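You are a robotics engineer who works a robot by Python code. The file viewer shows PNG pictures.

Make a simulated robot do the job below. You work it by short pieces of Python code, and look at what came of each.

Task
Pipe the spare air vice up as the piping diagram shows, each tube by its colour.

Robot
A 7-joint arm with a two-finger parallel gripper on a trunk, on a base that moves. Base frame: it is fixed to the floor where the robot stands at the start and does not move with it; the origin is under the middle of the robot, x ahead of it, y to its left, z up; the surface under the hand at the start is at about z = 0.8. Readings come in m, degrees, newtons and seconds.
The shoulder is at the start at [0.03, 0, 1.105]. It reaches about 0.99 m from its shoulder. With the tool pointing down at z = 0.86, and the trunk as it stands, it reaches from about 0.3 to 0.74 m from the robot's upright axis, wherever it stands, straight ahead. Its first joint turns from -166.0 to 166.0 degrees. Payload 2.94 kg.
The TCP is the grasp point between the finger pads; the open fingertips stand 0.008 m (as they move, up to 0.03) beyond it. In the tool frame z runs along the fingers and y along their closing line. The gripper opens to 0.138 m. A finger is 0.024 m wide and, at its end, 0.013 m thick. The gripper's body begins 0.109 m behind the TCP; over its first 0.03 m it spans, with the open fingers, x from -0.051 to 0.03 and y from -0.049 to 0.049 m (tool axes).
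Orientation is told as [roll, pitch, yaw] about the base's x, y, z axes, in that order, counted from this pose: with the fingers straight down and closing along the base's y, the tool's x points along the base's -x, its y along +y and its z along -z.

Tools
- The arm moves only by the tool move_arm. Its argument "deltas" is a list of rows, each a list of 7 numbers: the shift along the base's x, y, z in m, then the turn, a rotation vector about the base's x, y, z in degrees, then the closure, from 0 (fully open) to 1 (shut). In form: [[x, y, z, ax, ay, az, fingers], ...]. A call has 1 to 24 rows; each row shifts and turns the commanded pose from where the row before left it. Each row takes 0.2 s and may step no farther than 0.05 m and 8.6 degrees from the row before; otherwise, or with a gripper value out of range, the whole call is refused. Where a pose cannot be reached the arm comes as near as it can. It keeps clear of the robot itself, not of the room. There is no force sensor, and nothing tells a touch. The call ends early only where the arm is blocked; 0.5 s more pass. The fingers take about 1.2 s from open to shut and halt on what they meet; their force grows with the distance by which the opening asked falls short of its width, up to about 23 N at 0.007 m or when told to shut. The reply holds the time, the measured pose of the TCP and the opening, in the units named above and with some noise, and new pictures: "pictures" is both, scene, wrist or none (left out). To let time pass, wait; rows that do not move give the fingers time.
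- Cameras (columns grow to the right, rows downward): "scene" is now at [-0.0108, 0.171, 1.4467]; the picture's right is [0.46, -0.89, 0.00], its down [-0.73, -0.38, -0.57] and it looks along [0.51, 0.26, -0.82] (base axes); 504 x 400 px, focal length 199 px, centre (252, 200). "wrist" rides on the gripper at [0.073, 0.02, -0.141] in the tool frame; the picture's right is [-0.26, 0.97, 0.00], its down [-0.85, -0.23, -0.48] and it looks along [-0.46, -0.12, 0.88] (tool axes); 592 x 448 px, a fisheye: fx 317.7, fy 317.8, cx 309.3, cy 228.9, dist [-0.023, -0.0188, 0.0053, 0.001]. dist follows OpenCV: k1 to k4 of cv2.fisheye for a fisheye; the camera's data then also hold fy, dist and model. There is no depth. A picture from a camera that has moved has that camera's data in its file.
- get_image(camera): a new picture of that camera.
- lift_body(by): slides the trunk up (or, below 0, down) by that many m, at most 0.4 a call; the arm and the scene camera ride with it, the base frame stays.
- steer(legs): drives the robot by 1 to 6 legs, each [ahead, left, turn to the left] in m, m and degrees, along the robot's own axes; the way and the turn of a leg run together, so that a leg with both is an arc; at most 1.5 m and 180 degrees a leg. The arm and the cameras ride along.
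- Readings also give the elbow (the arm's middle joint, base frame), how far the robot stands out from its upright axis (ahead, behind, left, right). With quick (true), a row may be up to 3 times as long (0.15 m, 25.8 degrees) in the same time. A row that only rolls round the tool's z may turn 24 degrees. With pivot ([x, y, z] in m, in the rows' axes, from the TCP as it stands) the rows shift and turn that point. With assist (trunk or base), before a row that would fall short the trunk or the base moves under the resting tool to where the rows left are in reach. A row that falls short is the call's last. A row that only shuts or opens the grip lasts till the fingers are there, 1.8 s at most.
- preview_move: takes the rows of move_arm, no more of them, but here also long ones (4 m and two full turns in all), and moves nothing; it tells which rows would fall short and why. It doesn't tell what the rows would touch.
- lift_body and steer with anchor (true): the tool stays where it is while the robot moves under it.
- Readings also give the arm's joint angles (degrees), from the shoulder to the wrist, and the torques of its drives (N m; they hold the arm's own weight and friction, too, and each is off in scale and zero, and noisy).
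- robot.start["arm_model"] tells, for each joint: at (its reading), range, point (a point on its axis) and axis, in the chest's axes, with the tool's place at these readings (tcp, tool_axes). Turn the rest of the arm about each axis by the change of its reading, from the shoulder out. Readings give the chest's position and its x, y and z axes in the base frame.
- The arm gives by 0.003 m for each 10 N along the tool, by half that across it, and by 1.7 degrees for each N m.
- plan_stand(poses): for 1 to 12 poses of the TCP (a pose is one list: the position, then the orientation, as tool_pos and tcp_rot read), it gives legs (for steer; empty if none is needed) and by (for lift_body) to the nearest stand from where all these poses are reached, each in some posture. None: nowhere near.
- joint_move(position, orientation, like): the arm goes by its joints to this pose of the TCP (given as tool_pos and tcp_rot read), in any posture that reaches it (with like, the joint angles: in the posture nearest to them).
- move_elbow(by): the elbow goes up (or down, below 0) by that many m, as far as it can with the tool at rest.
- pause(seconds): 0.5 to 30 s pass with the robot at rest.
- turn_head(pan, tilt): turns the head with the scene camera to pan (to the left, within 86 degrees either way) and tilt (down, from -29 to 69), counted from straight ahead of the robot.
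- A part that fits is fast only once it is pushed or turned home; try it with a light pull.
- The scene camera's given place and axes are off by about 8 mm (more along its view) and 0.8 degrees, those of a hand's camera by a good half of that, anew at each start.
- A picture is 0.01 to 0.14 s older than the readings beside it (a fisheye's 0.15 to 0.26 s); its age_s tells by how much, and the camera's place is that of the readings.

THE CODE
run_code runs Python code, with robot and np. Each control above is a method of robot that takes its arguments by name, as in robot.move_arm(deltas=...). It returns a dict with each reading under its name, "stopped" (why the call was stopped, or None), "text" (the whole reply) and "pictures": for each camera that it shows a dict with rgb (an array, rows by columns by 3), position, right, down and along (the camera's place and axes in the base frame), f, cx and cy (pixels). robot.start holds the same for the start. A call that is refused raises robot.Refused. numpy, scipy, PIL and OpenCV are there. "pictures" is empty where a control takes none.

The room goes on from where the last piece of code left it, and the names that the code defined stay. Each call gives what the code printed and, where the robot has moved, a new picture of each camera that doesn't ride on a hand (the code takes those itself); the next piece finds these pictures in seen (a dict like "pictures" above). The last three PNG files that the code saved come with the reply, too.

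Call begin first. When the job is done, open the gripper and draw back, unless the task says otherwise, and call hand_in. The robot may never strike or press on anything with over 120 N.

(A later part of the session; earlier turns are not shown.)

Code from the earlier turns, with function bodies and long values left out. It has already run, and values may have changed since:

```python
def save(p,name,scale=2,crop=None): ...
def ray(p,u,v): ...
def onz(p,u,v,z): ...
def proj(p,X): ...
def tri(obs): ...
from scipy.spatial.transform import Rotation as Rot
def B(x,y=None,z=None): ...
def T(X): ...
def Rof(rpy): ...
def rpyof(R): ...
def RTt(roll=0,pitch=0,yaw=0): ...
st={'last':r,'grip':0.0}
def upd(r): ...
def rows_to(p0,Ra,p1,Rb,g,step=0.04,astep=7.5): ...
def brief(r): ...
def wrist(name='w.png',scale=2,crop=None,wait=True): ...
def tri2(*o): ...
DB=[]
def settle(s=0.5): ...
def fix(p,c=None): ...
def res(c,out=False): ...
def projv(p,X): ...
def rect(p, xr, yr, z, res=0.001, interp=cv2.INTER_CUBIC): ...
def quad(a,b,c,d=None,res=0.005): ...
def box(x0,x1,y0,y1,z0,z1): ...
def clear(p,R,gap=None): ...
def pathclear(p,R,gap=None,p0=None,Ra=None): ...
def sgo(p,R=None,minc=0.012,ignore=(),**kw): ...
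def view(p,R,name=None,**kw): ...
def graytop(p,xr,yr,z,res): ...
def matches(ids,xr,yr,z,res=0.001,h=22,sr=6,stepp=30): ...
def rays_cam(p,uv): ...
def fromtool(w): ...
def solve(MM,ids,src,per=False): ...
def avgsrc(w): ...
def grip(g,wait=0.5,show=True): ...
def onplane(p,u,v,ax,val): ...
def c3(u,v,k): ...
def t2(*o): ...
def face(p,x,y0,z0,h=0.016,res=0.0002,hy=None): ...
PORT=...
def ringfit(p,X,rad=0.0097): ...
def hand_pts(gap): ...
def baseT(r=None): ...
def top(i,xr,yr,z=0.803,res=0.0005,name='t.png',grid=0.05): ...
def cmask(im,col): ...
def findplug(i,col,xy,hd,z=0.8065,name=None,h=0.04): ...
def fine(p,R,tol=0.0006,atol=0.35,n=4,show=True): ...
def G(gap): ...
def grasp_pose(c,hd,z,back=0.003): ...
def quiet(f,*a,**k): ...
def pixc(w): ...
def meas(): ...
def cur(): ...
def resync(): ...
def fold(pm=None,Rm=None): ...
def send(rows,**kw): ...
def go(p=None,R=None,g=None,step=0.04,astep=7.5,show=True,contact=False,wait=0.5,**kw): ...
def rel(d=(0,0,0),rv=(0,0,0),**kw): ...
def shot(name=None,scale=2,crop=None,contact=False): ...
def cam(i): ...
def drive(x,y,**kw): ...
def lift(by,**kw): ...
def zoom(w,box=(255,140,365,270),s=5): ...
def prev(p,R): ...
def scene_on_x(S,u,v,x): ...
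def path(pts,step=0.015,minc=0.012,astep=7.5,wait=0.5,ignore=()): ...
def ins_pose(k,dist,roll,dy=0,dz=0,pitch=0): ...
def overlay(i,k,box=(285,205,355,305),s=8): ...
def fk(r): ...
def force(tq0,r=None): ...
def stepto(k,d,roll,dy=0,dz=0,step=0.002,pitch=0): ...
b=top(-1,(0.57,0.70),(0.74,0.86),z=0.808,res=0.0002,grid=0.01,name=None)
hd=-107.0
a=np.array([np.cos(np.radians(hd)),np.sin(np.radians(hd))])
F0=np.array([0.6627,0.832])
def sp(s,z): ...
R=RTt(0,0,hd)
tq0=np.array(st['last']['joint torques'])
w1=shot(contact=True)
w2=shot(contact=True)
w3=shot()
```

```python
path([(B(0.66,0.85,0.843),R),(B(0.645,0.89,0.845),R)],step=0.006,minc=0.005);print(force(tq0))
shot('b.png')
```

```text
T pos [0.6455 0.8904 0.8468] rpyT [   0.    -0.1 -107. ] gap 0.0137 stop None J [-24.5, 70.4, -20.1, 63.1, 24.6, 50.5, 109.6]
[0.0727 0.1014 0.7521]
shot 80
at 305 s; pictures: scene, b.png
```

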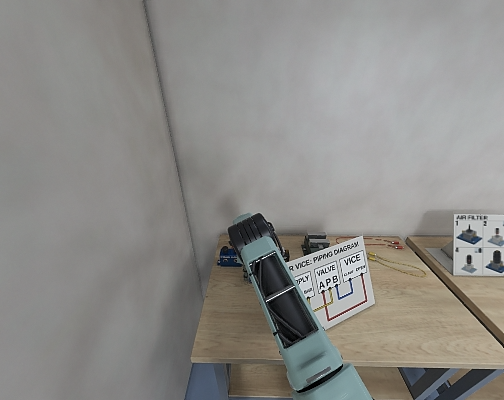

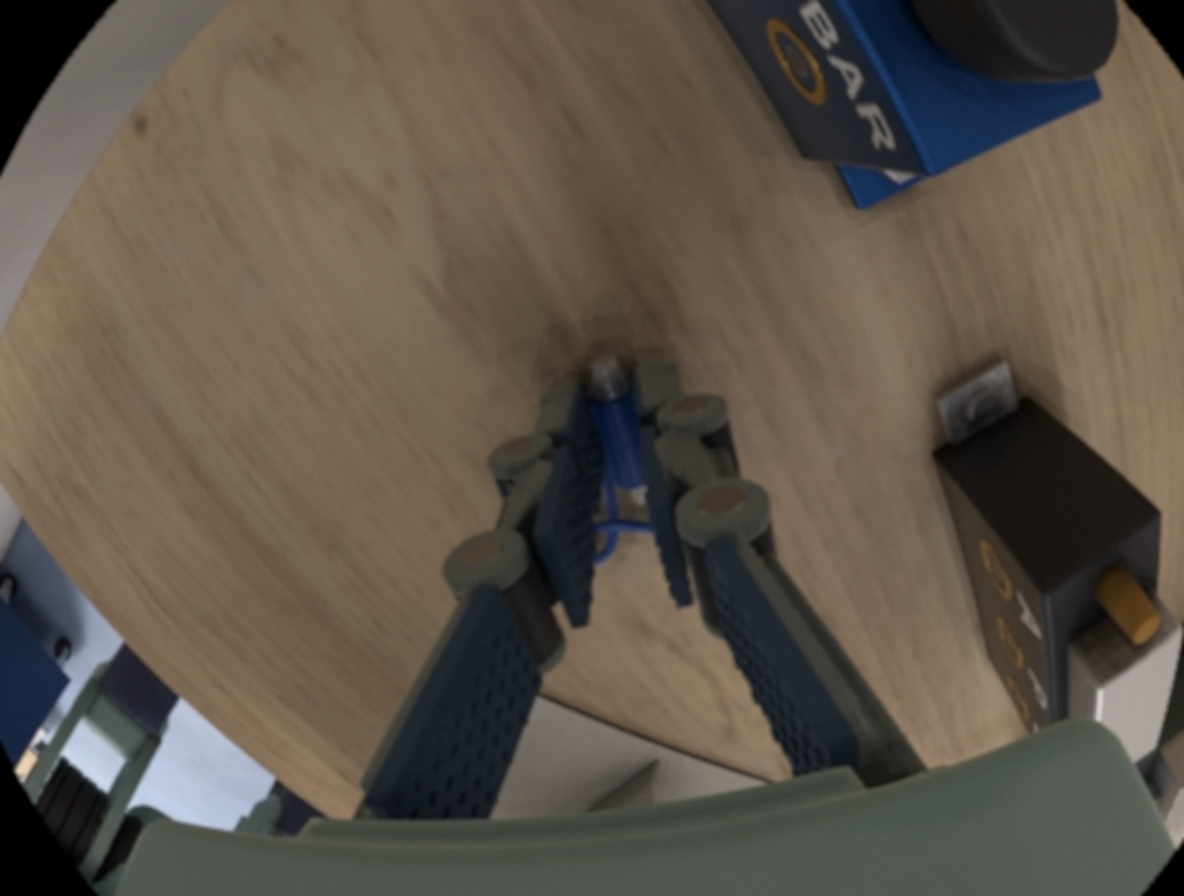

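```python
path([(B(0.645,0.885,0.88),RTt(0,0,-80)),(B(0.645,0.875,0.93),RTt(0,0,0))],step=0.008,astep=5);print(force(tq0))
shot('b.png')
```

```text
T pos [0.6443 0.8763 0.9309] rpyT [-0.  -0.2 -0. ] gap 0.0141 stop None J [-12.2, 58.6, 1.3, 68.2, -1.4, 53.0, 14.8]
[-0.4175  0.9174  1.5817]
shot 81
at 310 s; pictures: scene, b.png
```

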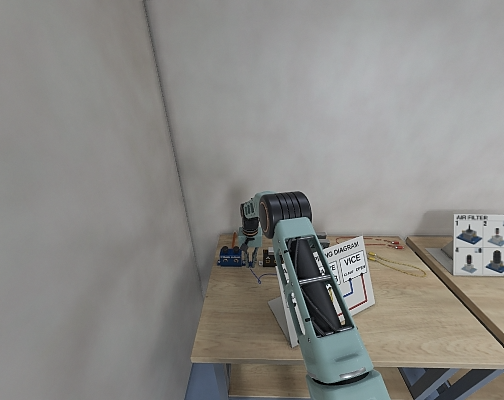

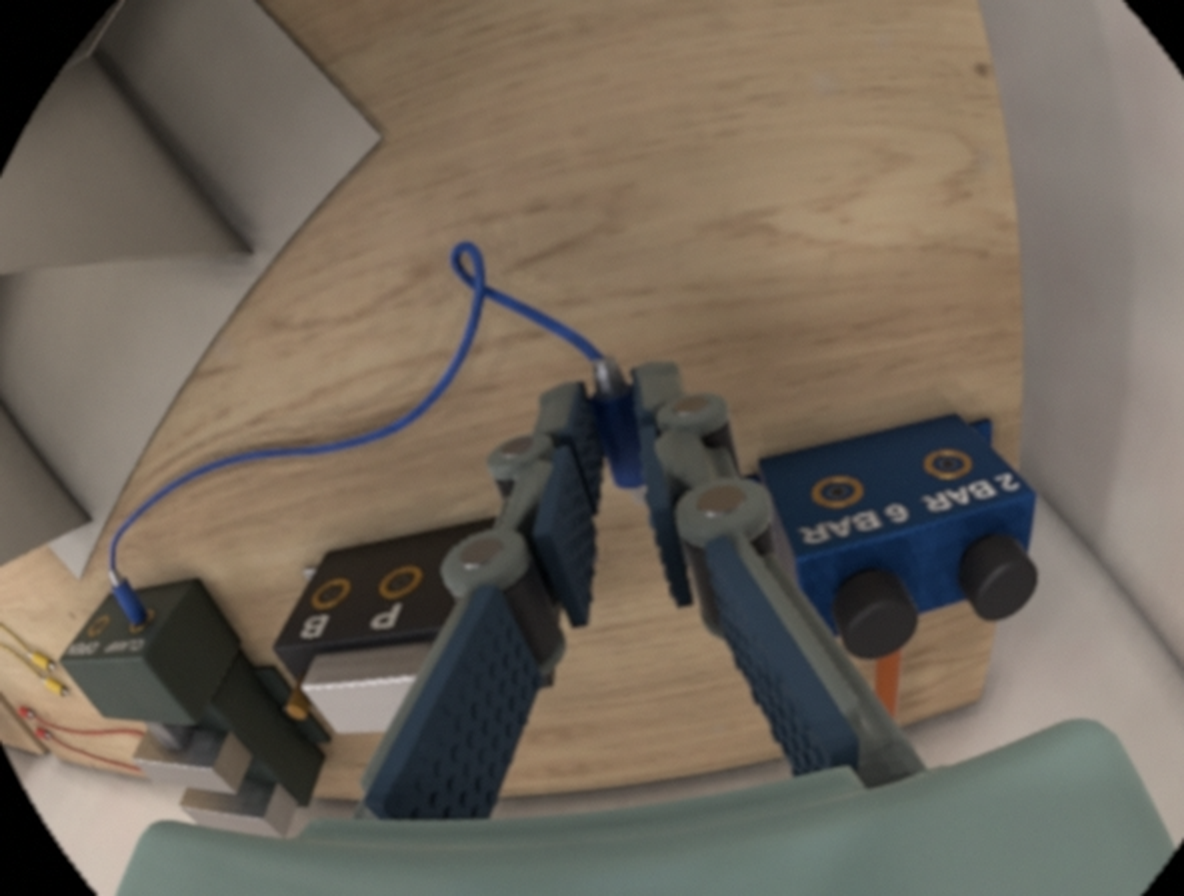

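```python
go(B(0.63,0.90,0.93),step=0.008)
tq0=np.array(st['last']['joint torques']);ims=[]
for y in(0.925,0.945,0.96):
    go(B(0.62,y,0.93),step=0.005,contact=True,show=False);F=force(tq0);print(y,F)
    w=shot(contact=True);ims.append(zoom(w,(0,100,340,330),2))
    if F[1]>2.5: break
save(np.vstack(ims),'a.png',1)
```

```text
T pos [0.6288 0.9008 0.9305] rpyT [-0.  -0.2 -0. ] gap 0.0141 stop None J [-14.8, 57.4, 1.2, 70.6, -1.3, 51.7, 17.4]
lag mm [ 0.6  1.5 -0.3] deg [ 0.  -0.1 -0. ] tq [-0.58, -24.0, -0.91, -8.63, 0.1, -0.01, 0.03]
0.925 [-0.0139  0.0808  0.1908]
shot 82
lag mm [-0.3  0.8  0.1] deg [ 0.  -0.1 -0. ] tq [-0.76, -24.36, -0.67, -8.62, 0.17, -0.04, 0.02]
0.945 [-0.0578  0.4112  0.4312]
shot 83
lag mm [ 0.7  1.4 -1. ] deg [ 0.  -0.1  0.1] tq [-0.8, -24.81, -0.38, -8.77, 0.3, -0.08, 0.04]
0.96 [-0.1505  0.8889  0.9317]
shot 84
at 317 s; pictures: scene, a.png
```

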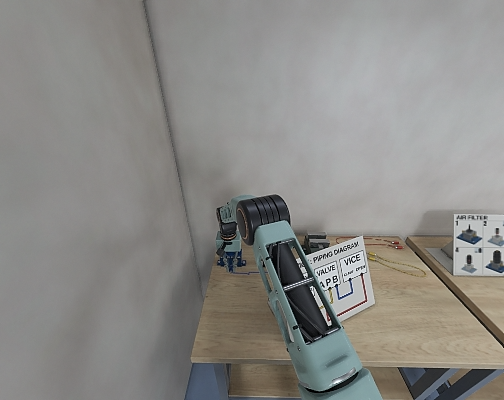

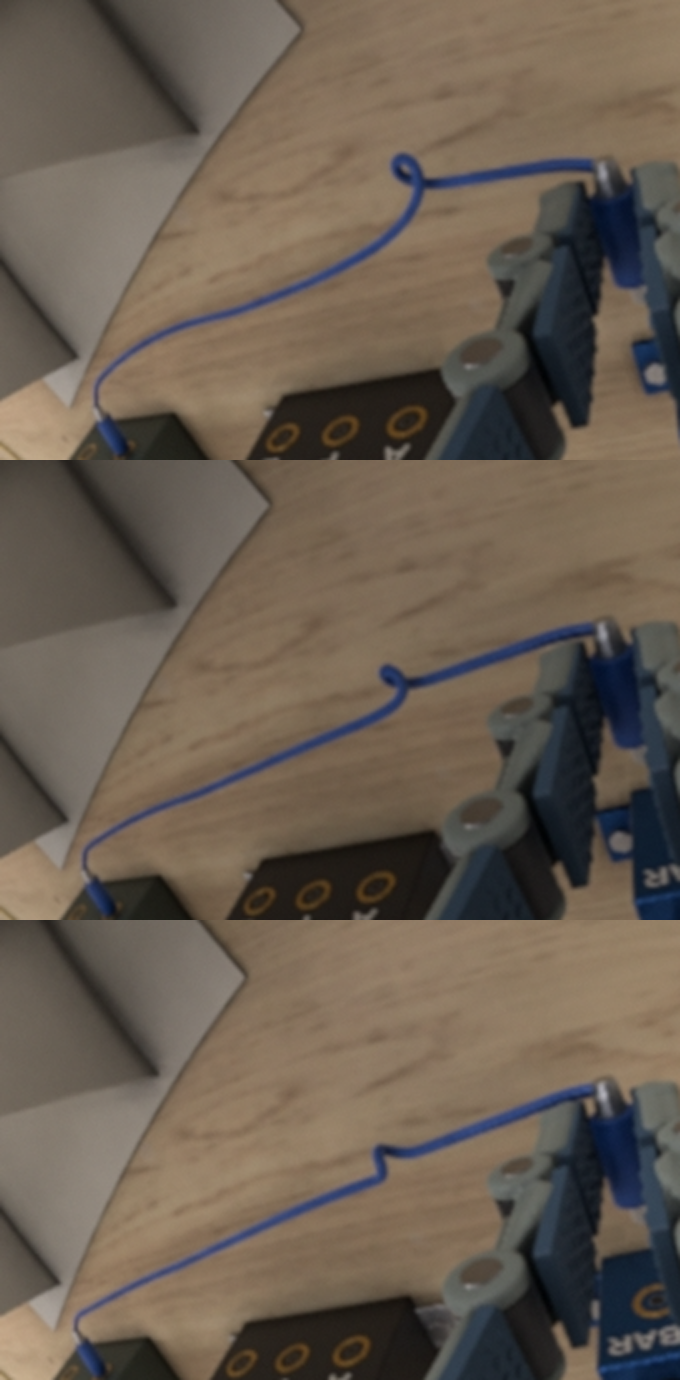

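```python
ims=[]
for y in np.arange(0.965,0.995,0.004):
    go(B(0.62,y,0.93),step=0.004,contact=True,show=False);F=force(tq0);print(round(y,3),F)
    if F[1]>3.5: break
w=shot(contact=True);ims.append(zoom(w,(0,100,340,330),3))
go(B(0.625,0.92,0.93),step=0.008)
w=shot();ims.append(zoom(w,(0,100,340,330),3))
save(np.vstack(ims),'a.png',1)
```

```text
lag mm [-0.7  1.6  1.4] deg [ 0.  -0.1  0.1] tq [-0.94, -24.79, -0.51, -8.82, 0.3, -0.08, 0.04]
0.965 [-0.1495  0.8763  0.974 ]
lag mm [-0.6  1.1  0.5] deg [ 0.  -0.1  0.1] tq [-1.06, -24.85, -0.21, -8.82, 0.32, -0.11, 0.06]
0.969 [-0.1305  1.0658  0.9531]
lag mm [0.3 1.  0.4] deg [ 0.  -0.1  0.1] tq [-0.92, -24.85, -0.34, -8.83, 0.37, -0.13, 0.05]
0.973 [-0.1072  1.1644  0.8815]
lag mm [1.5 1.8 0.9] deg [ 0.  -0.1  0.1] tq [-1.18, -25.1, -0.13, -8.88, 0.42, -0.16, 0.04]
0.977 [-0.1398  1.4412  1.0975]
lag mm [-0.9  1.6 -0.1] deg [ 0.  -0.1  0.1] tq [-1.54, -25.23, 0.11, -9.1, 0.55, -0.18, 0.06]
0.981 [-0.3073  1.9371  1.4564]
lag mm [0.  0.7 0.7] deg [-0.1 -0.1  0.1] tq [-1.83, -25.1, 0.56, -9.13, 0.72, -0.25, 0.06]
0.985 [-0.3784  2.6556  1.1637]
lag mm [-0.8 -1.  -0.5] deg [-0.2 -0.1  0.1] tq [-2.54, -25.47, 0.93, -9.16, 0.91, -0.29, 0.09]
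0.989 [-0.6326  3.4221  1.4429]
lag mm [ 0.5 -1.6 -0.1] deg [-0.3 -0.1  0.1] tq [-3.17, -25.55, 1.66, -9.53, 1.2, -0.4, 0.1]
0.993 [-0.8199  4.6368  1.6859]
shot 85
T pos [0.6254 0.9224 0.9309] rpyT [-0.1 -0.2 -0.1] gap 0.0139 stop None J [-16.8, 57.7, 1.0, 70.2, -1.2, 51.9, 19.2]
shot 86
at 329 s; pictures: scene, a.png
```

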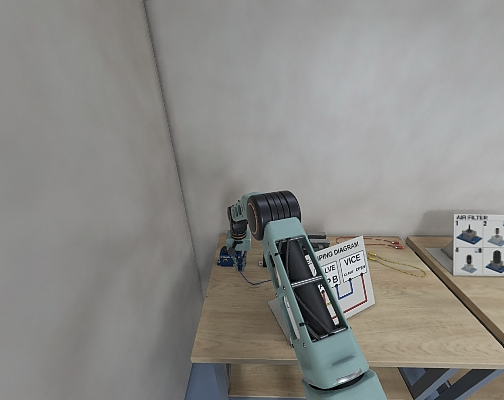

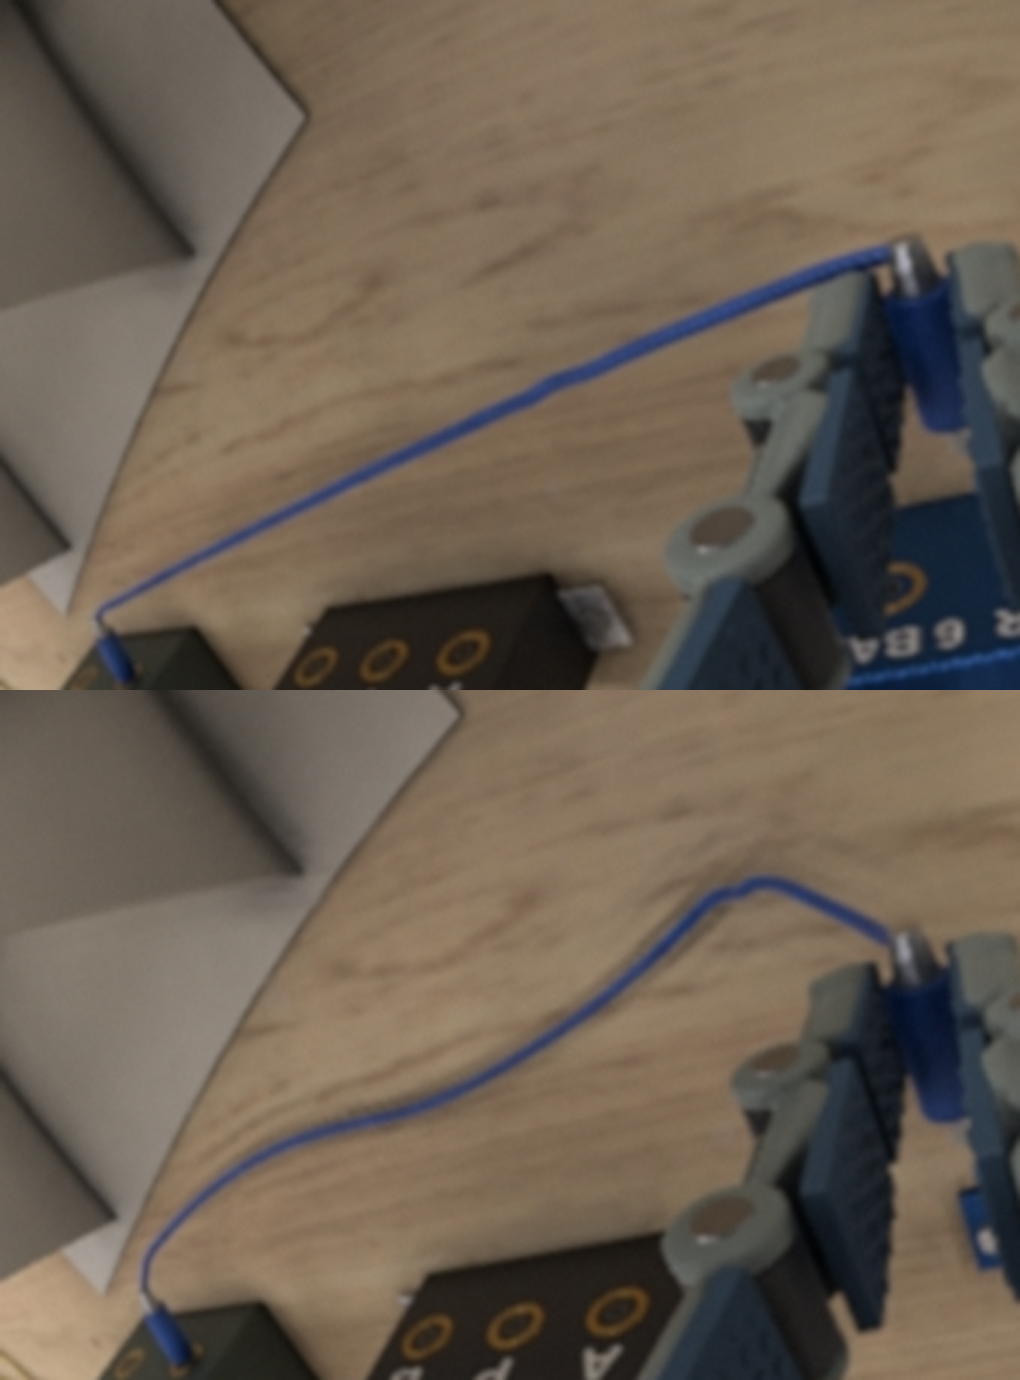

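```python
R=RTt(0,0,0)
path([(B(0.64,0.88,0.86),R),(B(0.64,0.88,0.838),R)],step=0.012,minc=0.003)
tq0=np.array(st['last']['joint torques'])
go(B(0.64,0.88,0.8345),R,step=0.002,contact=True);print(force(tq0))
w1=shot(contact=True)
grip(G(0.018))
go(B(0.64,0.88,0.8298),R,step=0.003,contact=True);print(force(tq0))
w2=shot(contact=True)
save(np.hstack([zoom(w) for w in (w1,w2)]),'a.png',1)
c,hd=findplug(-1,'blue',(0.645,0.88),0,z=0.808)
```

```text
T pos [0.6399 0.8806 0.8386] rpyT [-0.1 -0.2 -0.1] gap 0.0139 stop None J [-12.8, 68.3, 1.0, 65.5, -1.3, 46.0, 15.3]
lag mm [0.7 0.7 0.4] deg [-0.1 -0.2 -0.1] tq [-0.39, -24.96, -0.98, -8.03, 0.09, -0.02, 0.01]
T pos [0.6407 0.8807 0.8349] rpyT [-0.1 -0.2 -0.1] gap 0.0139 stop None J [-12.8, 68.7, 1.0, 65.2, -1.3, 45.8, 15.3]
[ 0.1112  0.1169 -0.2212]
shot 87
grip 0.8695652173913044 gap 0.0177
lag mm [ 0.1  1.3 -0.5] deg [-0.   0.1  0. ] tq [-0.43, -24.98, -1.0, -7.87, 0.08, -0.02, 0.02]
T pos [0.6401 0.8813 0.8293] rpyT [0.  0.1 0. ] gap 0.0177 stop None J [-12.8, 69.4, 1.1, 64.7, -1.3, 45.9, 15.2]
[ 0.1141  0.0852 -0.4137]
shot 88
Traceback (most recent call last):
  File "code58", line 11, in <module>
    c,hd=findplug(-1,'blue',(0.645,0.88),0,z=0.808)
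         ~~~~~~~~^^^^^^^^^^^^^^^^^^^^^^^^^^^^^^^^^^
  File "code29", line 13, in findplug
    k=1+np.argmin(np.linalg.norm(cen[1:]-h/res,axis=1));rr,cc=np.nonzero(lab==k)
        ~~~~~~~~~^^^^^^^^^^^^^^^^^^^^^^^^^^^^^^^^^^^^^^
ValueError: attempt to get argmin of an empty sequence
at 335 s; pictures: scene, a.png
```

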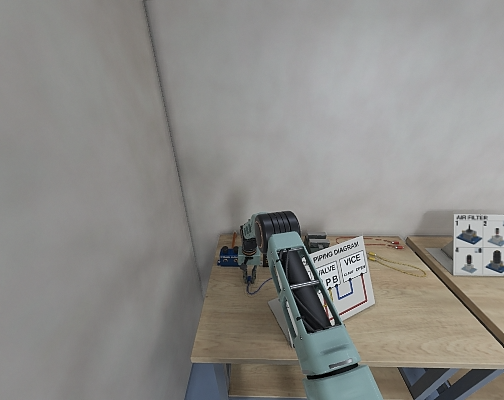

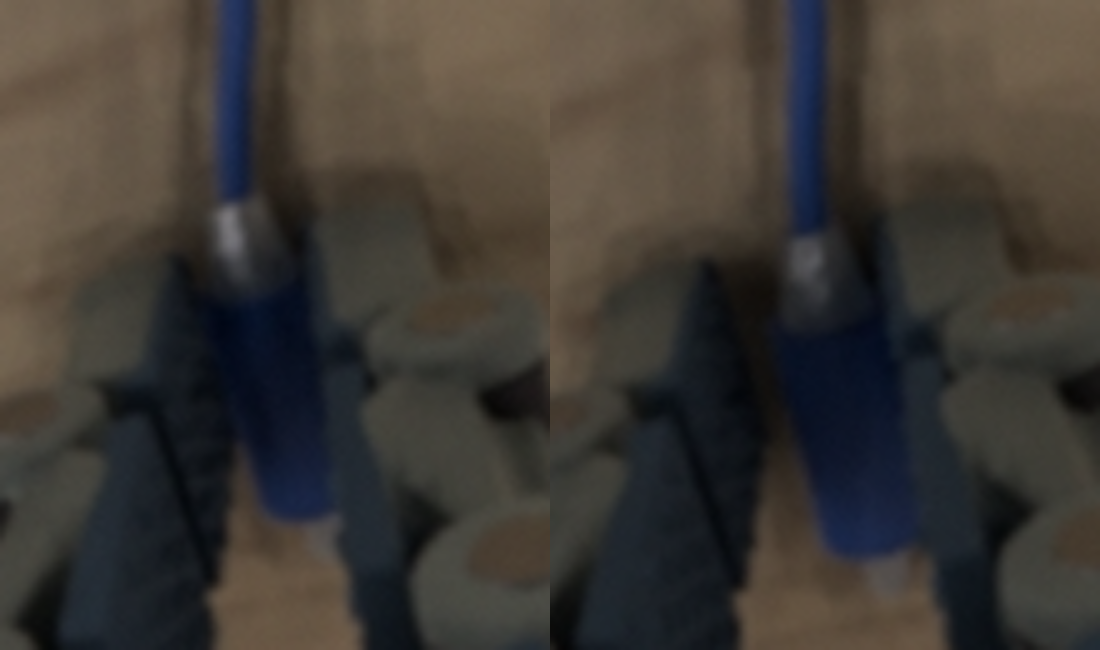

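```python
go(B(0.6455,0.8805,0.8295),R,step=0.003,contact=True,show=False)
grip(1.0)
w1=shot(contact=True);zgrasp=cur()[0][2]
go(B(0.6455,0.8805,0.86),R,step=0.01)
w2=shot()
def gam(im,g=0.6): return (255*(im/255.)**g).astype(np.uint8)
save(gam(np.hstack([zoom(w) for w in (DB[39],w1,w2)])),'a.png',1)
```

```text
lag mm [-0.4  0.5 -0.7] deg [-0.   0.1  0. ] tq [-0.52, -25.39, -1.05, -7.84, 0.08, -0.07, 0.02]
grip 1.0 gap 0.0135
shot 89
T pos [0.6447 0.8802 0.8608] rpyT [0.  0.1 0. ] gap 0.0135 stop None J [-12.7, 66.5, 1.1, 64.8, -1.2, 48.7, 15.1]
shot 90
at 339 s; pictures: scene, a.png
```

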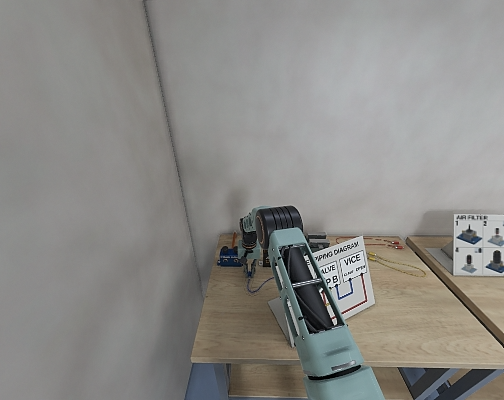

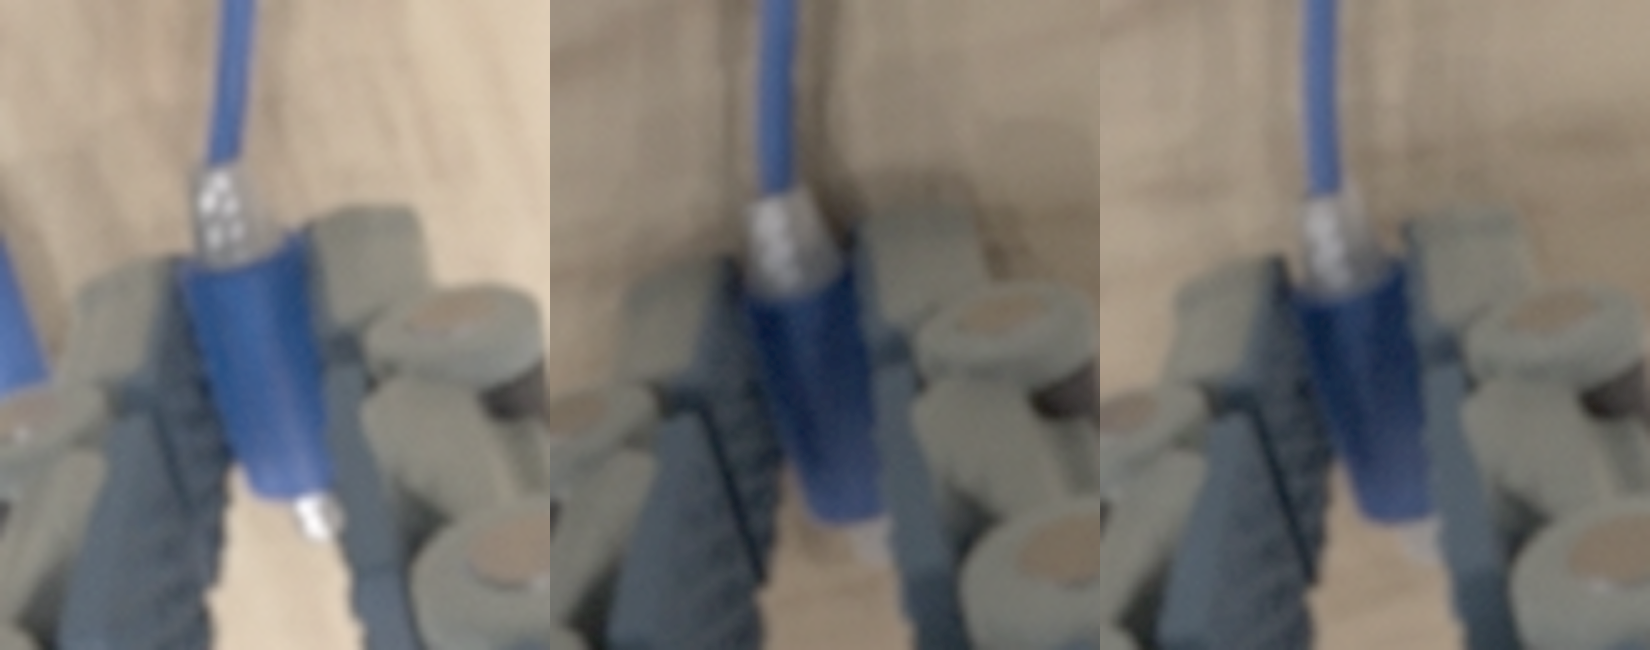

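```python
TIP=np.array([-0.0286,-0.0006,0.0230])
for k in PORT: PORT[k]=np.array(PORT[k]);PORT[k][2]=0.8444
PORT['CLAMP'][1]+=0.0006;PORT['OPEN'][1]+=0.0006
p,R=ins_pose('B',0.02,0)
path([(B(0.665,0.80,0.875),R),(p,R)],step=0.012)
shot('b.png');a=overlay(-1,'B')
p,R=ins_pose('B',0.005,0);go(p,R,step=0.005);shot()
b=overlay(-1,'B')
save(np.hstack([a,b]),'a.png',1)
```

```text
T pos [0.68   0.7083 0.8678] rpyT [0.  0.1 0. ] gap 0.0135 stop None J [3.4, 68.2, 1.6, 59.8, -1.8, 52.0, -0.6]
shot 91
tip-port mm [-19.8   0.5  -0. ]
T pos [0.6953 0.7068 0.8695] rpyT [0.  0.1 0. ] gap 0.0135 stop None J [3.4, 70.9, 1.6, 53.8, -1.8, 55.4, -0.7]
shot 92
tip-port mm [-4.7  0.3  0.3]
at 345 s; pictures: scene, b.png, a.png
```

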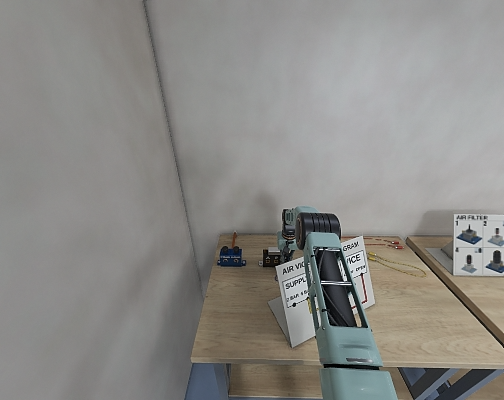

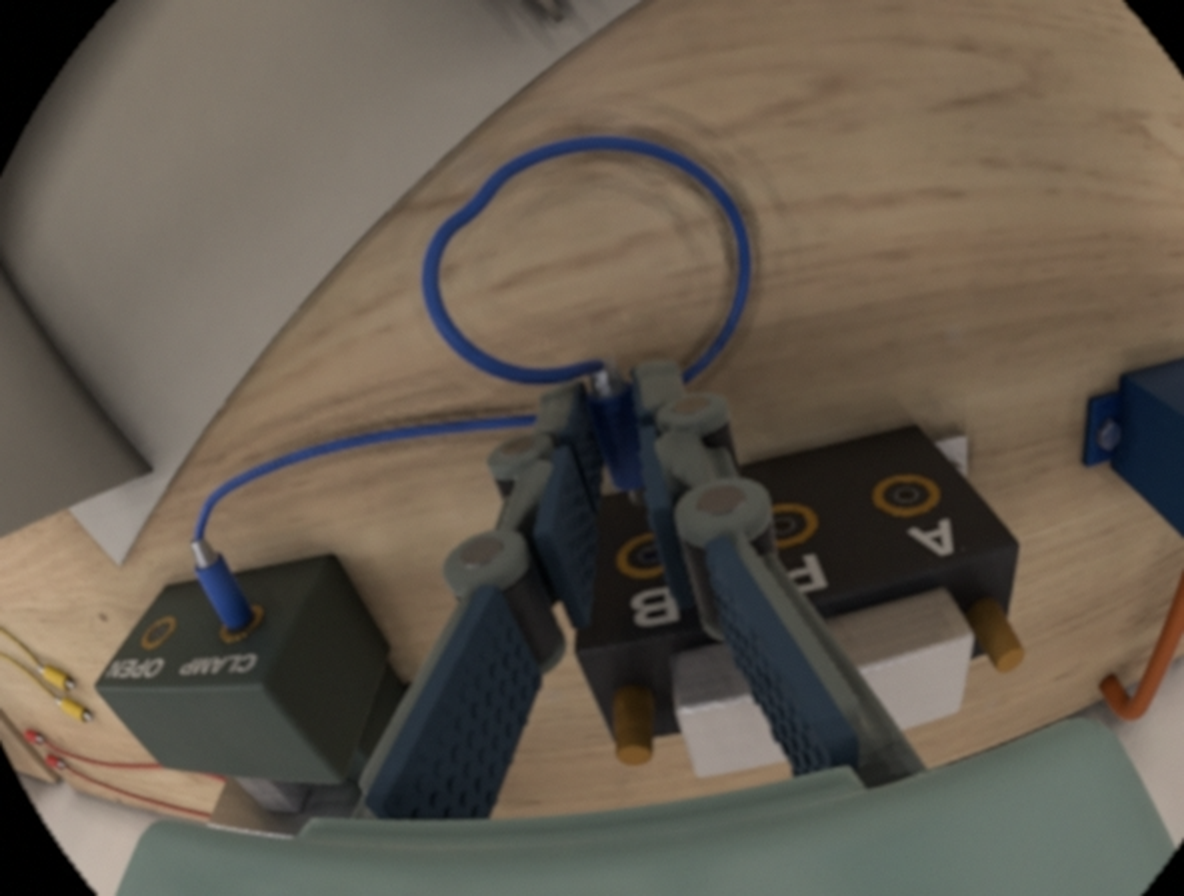

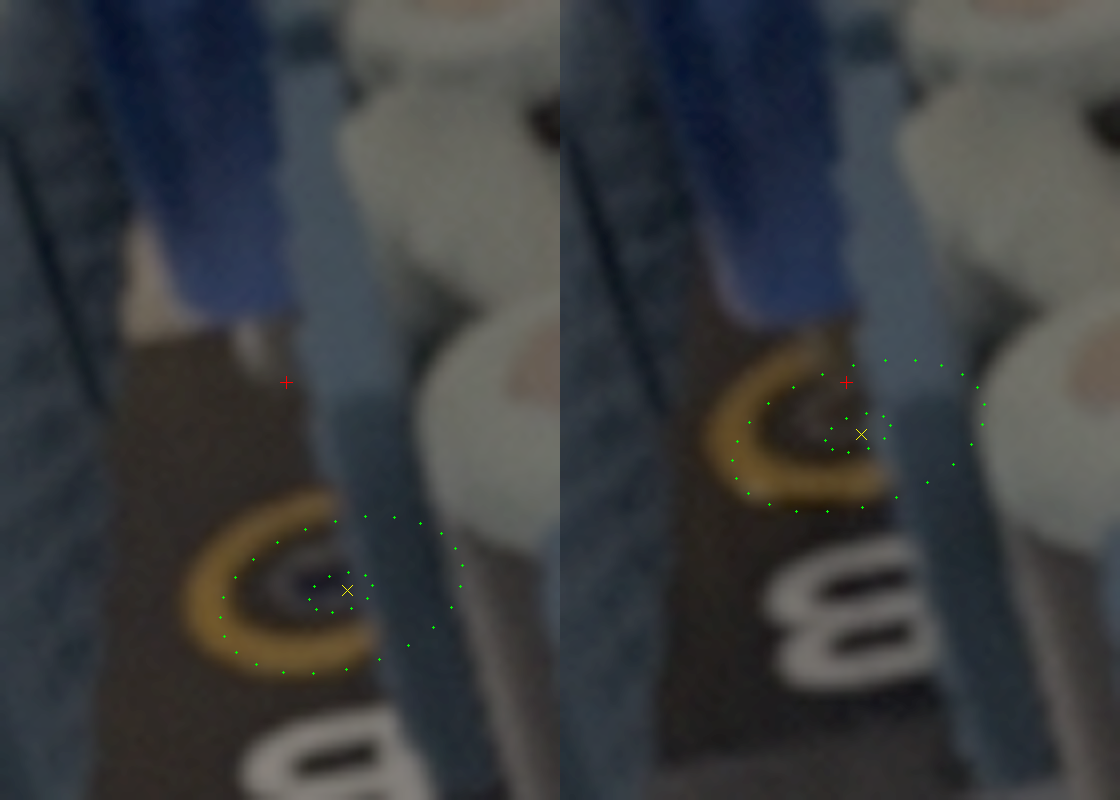

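```python
def rebias(n=3,amp=0.003):
    E=[];Q=[];p0,R0_=cur()
    for k in range(2*n):
        p=p0+(B(-amp,0,0) if k%2==0 else 0)
        send(rows_to(*cur(),p,R0_,st['grip']));settle(0.5)
        w=quiet(shot,contact=True);DB.pop()
        for pm,Rm in(w['rawtool'],w['camtool']): E.append(pm-p);Q.append(Rot.from_matrix(Rm@R0_.T).as_rotvec())
    e=np.mean(E,0);q=np.mean(Q,0);print('bias mm',np.round(T(e)*1000,2),'sd',np.round(np.std(E,0)*1000,2),'deg',np.round(np.degrees(T(q)),2))
    st['cmd']=(p0+e,Rot.from_rotvec(q).as_matrix()@R0_);st['n']=8
rebias()
p,R=ins_pose('B',0.005,0);go(p,R);shot()
b=overlay(-1,'B');save(b,'a.png',1)
for k in 'PA': print(k,PORT[k],ringfit(cam(-1),PORT[k])[:2])
```

```text
bias mm [0.35 1.08 0.73] sd [0.27 0.63 0.64] deg [ 0.04  0.07 -0.01]
T pos [0.6944 0.7064 0.8673] rpyT [0.  0.1 0. ] gap 0.0135 stop None J [3.5, 70.9, 1.6, 54.0, -1.8, 55.1, -0.8]
shot 93
tip-port mm [-5.   0.2 -0. ]
P [0.7272 0.7473 0.8444] (array([0.7483, 0.8427]), np.float64(0.7354658817444568))
A [0.7274 0.7897 0.8444] (array([0.7903, 0.843 ]), np.float64(0.9610058933952025))
at 352 s; pictures: scene, a.png
```

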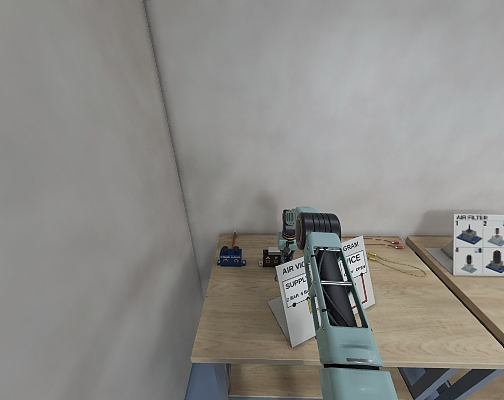

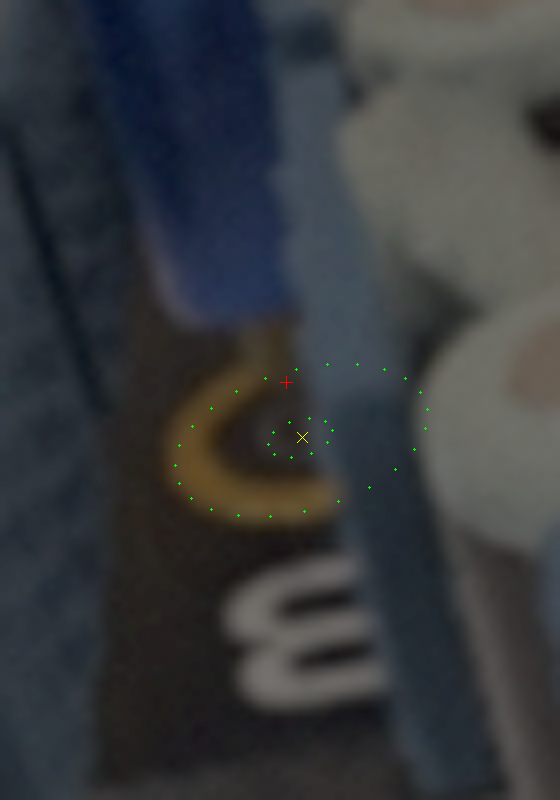

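```python
def insert(k,roll,dy,dz,seq=(0.002,-0.001,-0.004,-0.007,-0.010,-0.013,-0.015,-0.017,-0.019),fmax=20):
    global tq0
    ims=[];log=[]
    for n,d in enumerate(seq):
        w,F,tp=stepto(k,d,roll,dy,dz)
        if n==0: tq0=np.array(st['last']['joint torques']);F=F*0
        log.append((d,F,tp));ims.append(gam(zoom(w,(280,170,350,300),3),0.7))
        if F[0]>fmax or abs(F[1])>9: break
    save(np.hstack(ims),'a.png',1);return log
log=insert('B',0,0.0005,-0.0005)
```

```text
cmd -2.0  tip [-2.4 -0.8 -1. ] F [0.1 0.1 1.8] gap 0.0135
cmd 1.0  tip [-0.1  1.3 -1.1] F [ 1.1 -1.  -1.6] gap 0.0138
cmd 4.0  tip [ 2.8  0.1 -0.3] F [ 4.8 -0.5 -0.5] gap 0.0138
cmd 7.0  tip [ 2.8  0.5 -0.7] F [ 7.6 -1.7 -1.5] gap 0.0138
cmd 10.0  tip [ 4.6  1.  -0.2] F [12.5 -1.8 -2.2] gap 0.0138
cmd 13.0  tip [ 8.1  0.4 -0.9] F [12.  -0.4 -2. ] gap 0.0138
cmd 15.0  tip [ 8.3  0.6 -0.8] F [13.1 -1.6 -2.6] gap 0.0138
cmd 17.0  tip [ 8.2  0.2 -0.7] F [14.7 -1.6 -2.4] gap 0.0138
cmd 19.0  tip [ 8.4  0.4 -0.6] F [18.7 -1.7 -3.2] gap 0.0138
at 362 s; pictures: scene, a.png
```

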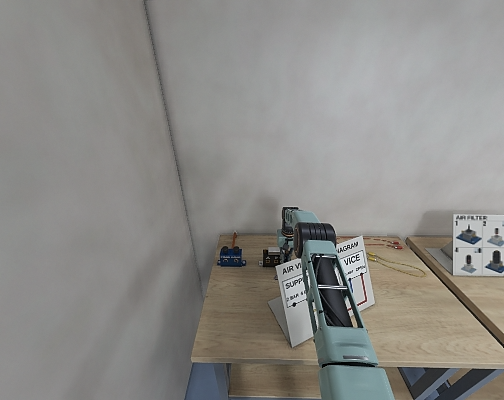

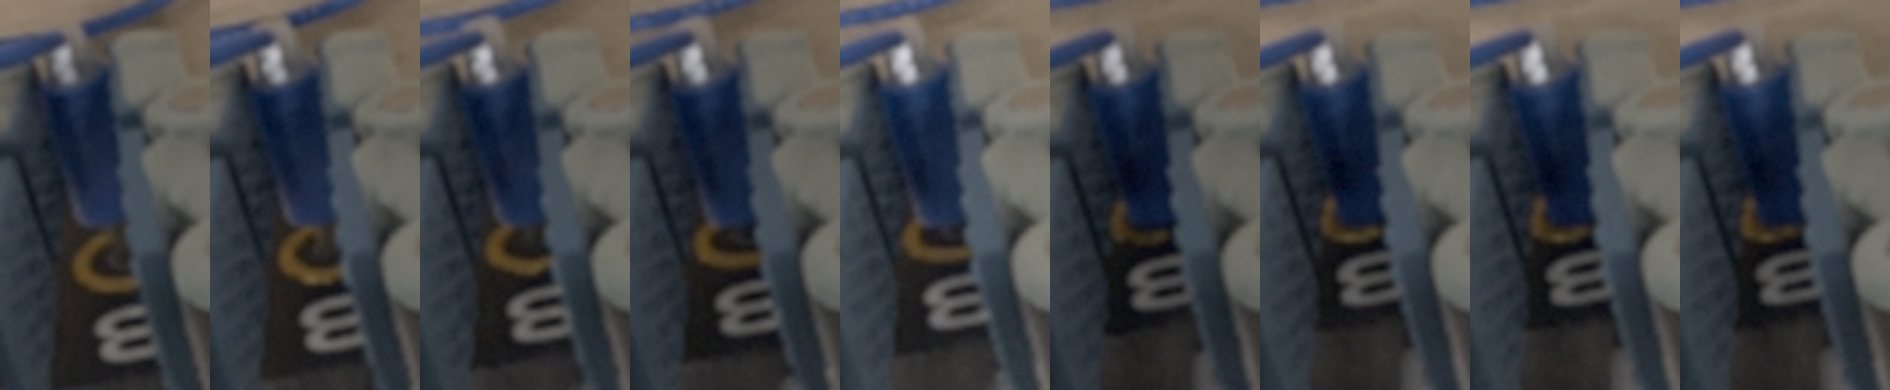

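```python
def tug_release(k,roll,dy,dz,depth,gap=0.024):
    for d in (-depth-0.001,-depth+0.002,-depth+0.004): w,F,tp=stepto(k,d,roll,dy,dz,step=0.003)
    if tp[0]<depth-0.002: print('NOT FAST');return False
    stepto(k,-depth-0.0005,roll,dy,dz)
    grip(G(gap))
    p,R=cur()
    path([(p-R[:,2]*0.02+B(-0.004,0,0),R),(p-R[:,2]*0.04+B(-0.015,0.0,0),R)],step=0.007,minc=-0.002)
    return True
if tug_release('B',0,0.0005,-0.0007,0.0083):
    shot('a.png',4,(200,120,420,330))
    path([(B(0.66,0.72,1.0),RTt(-5,0,0))],step=0.02);grip(0.2)
    shot('b.png')
```

```text
cmd 9.3  tip [ 8.2  0.1 -0.2] F [ 1.5 -2.3 -1.7] gap 0.0138
cmd 6.3  tip [ 8.4  0.8 -0.4] F [-4.4 -2.4 -0.6] gap 0.0138
cmd 4.3  tip [ 9.8 -0.1 -0.2] F [-9.4 -1.2  2.4] gap 0.0138
cmd 8.8  tip [9.4 0.8 0.2] F [-1.9 -2.3 -0.2] gap 0.0138
grip 0.8260869565217391 gap 0.0234
T pos [0.6919 0.7051 0.9053] rpyT [ 0.1 -0.1  0.1] gap 0.0234 stop None J [3.7, 66.4, 1.7, 56.7, -1.7, 56.9, -1.0]
shot 107
T pos [0.6609 0.7193 1.0006] rpyT [-4.7 -0.1 -0. ] gap 0.0234 stop None J [-1.2, 52.3, -1.2, 68.0, -4.3, 59.8, 3.6]
grip 0.2 gap 0.1105
shot 108
at 374 s; pictures: scene, a.png, b.png
```

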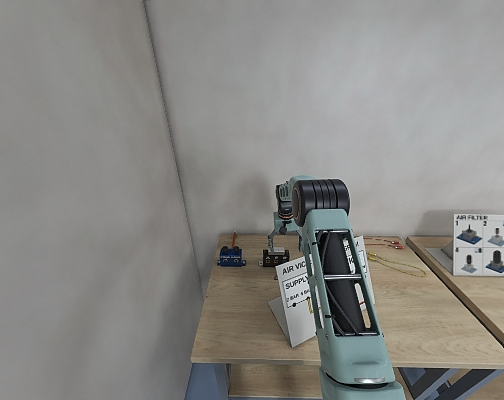

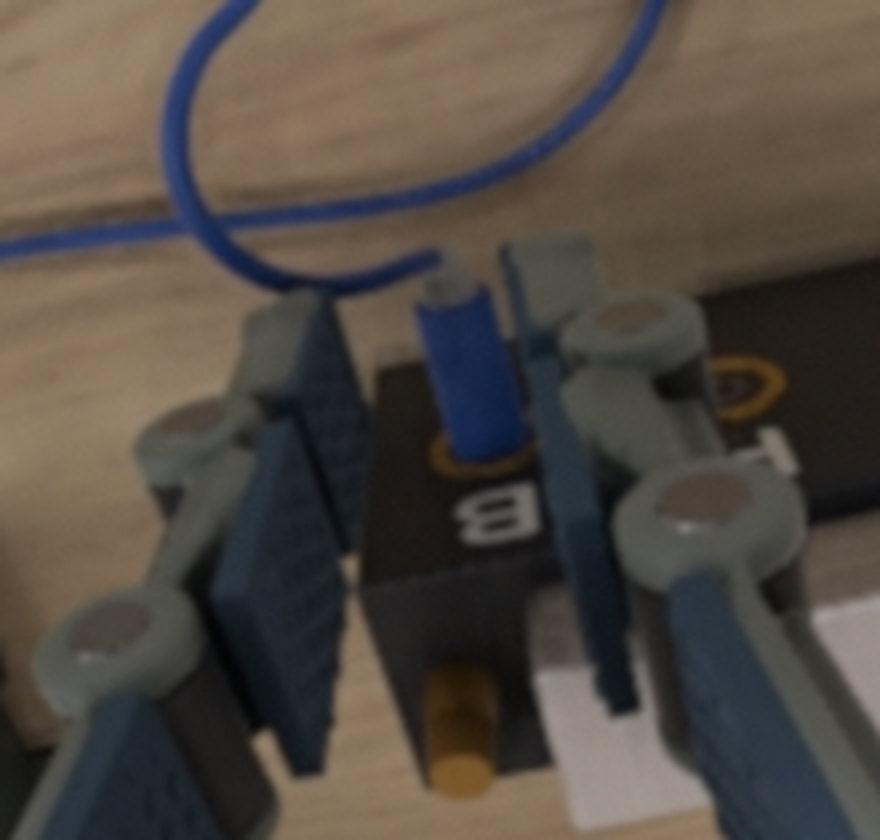

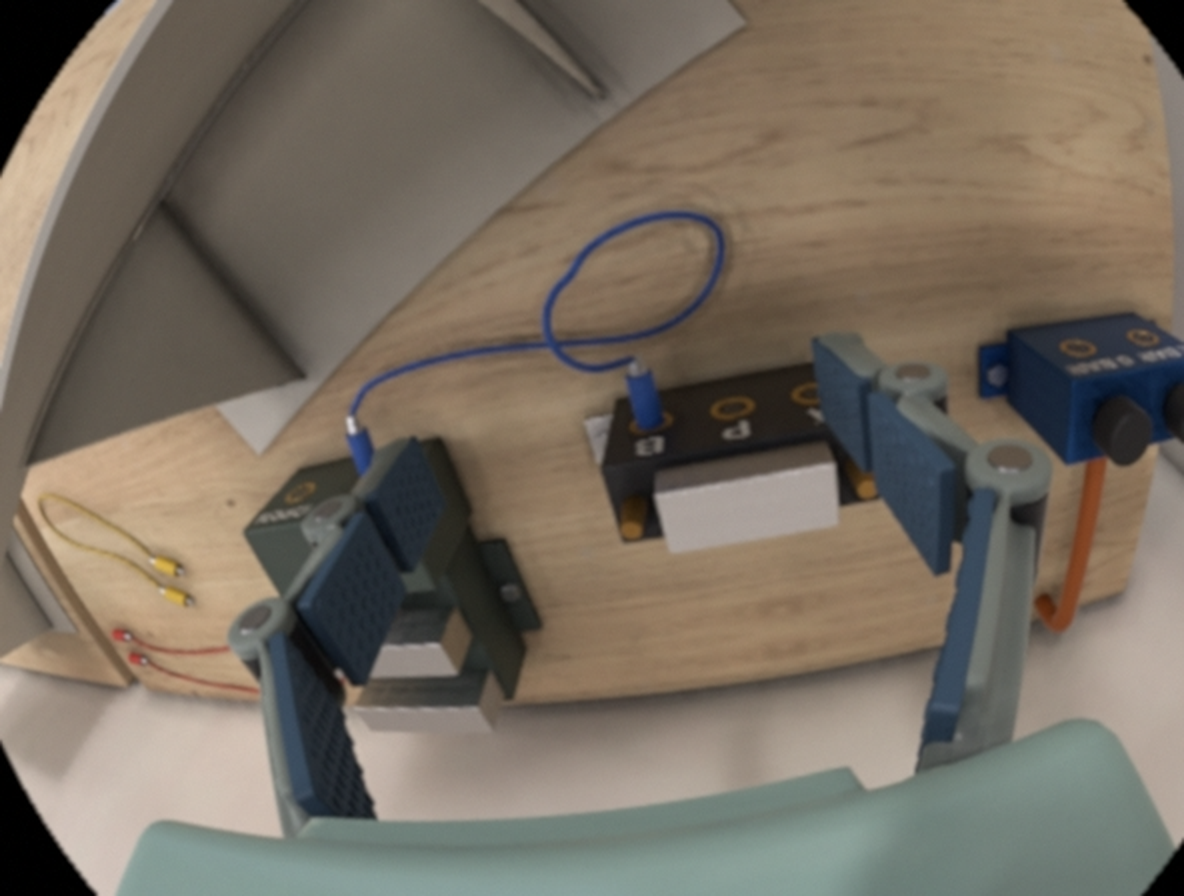

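```python
path([(B(0.66,0.78,1.12),RTt(0,0,0)),(B(0.62,0.78,1.2),RTt(0,0,0)),(B(0.52,0.74,1.22),RTt(0,0,0))],step=0.035)
r=upd(robot.steer(legs=[[0,0,-1.4]]));settle(1);resync();print(baseT())
drive(0.012,0.12)
drive(0.03,0.12)
print(st['last']['stands out'])
r=upd(robot.turn_head(pan=0,tilt=50))
shot('b.png');top(-1,(0.3,1.0),(-0.15,0.5),res=0.0007);
```

```text
T pos [0.5218 0.7384 1.2195] rpyT [0.  0.1 0.2] gap 0.1105 stop None J [0.1, 17.5, 0.7, 89.4, -0.2, 73.3, 1.7]
[ 0.0035  0.7246 -0.3   ]
base [0.0172 0.138  0.2   ] stop None dt 5.600000000000023
T pos [0.5319 0.1418 1.2186] rpyT [ 0.  0. -1.] gap 0.1105 stop None J [0.1, 17.5, 0.7, 89.4, -0.2, 73.3, 1.7]
base [0.0316 0.1191 0.    ] stop None dt 1.099999999999966
T pos [0.5435 0.1235 1.2196] rpyT [ 0.  0. -1.] gap 0.1105 stop None J [0.1, 17.5, 0.7, 89.4, -0.2, 73.3, 1.7]
[0.567, 0.283, 0.283, 0.283]
shot 109
at 389 s; pictures: scene, b.png, t.png
```

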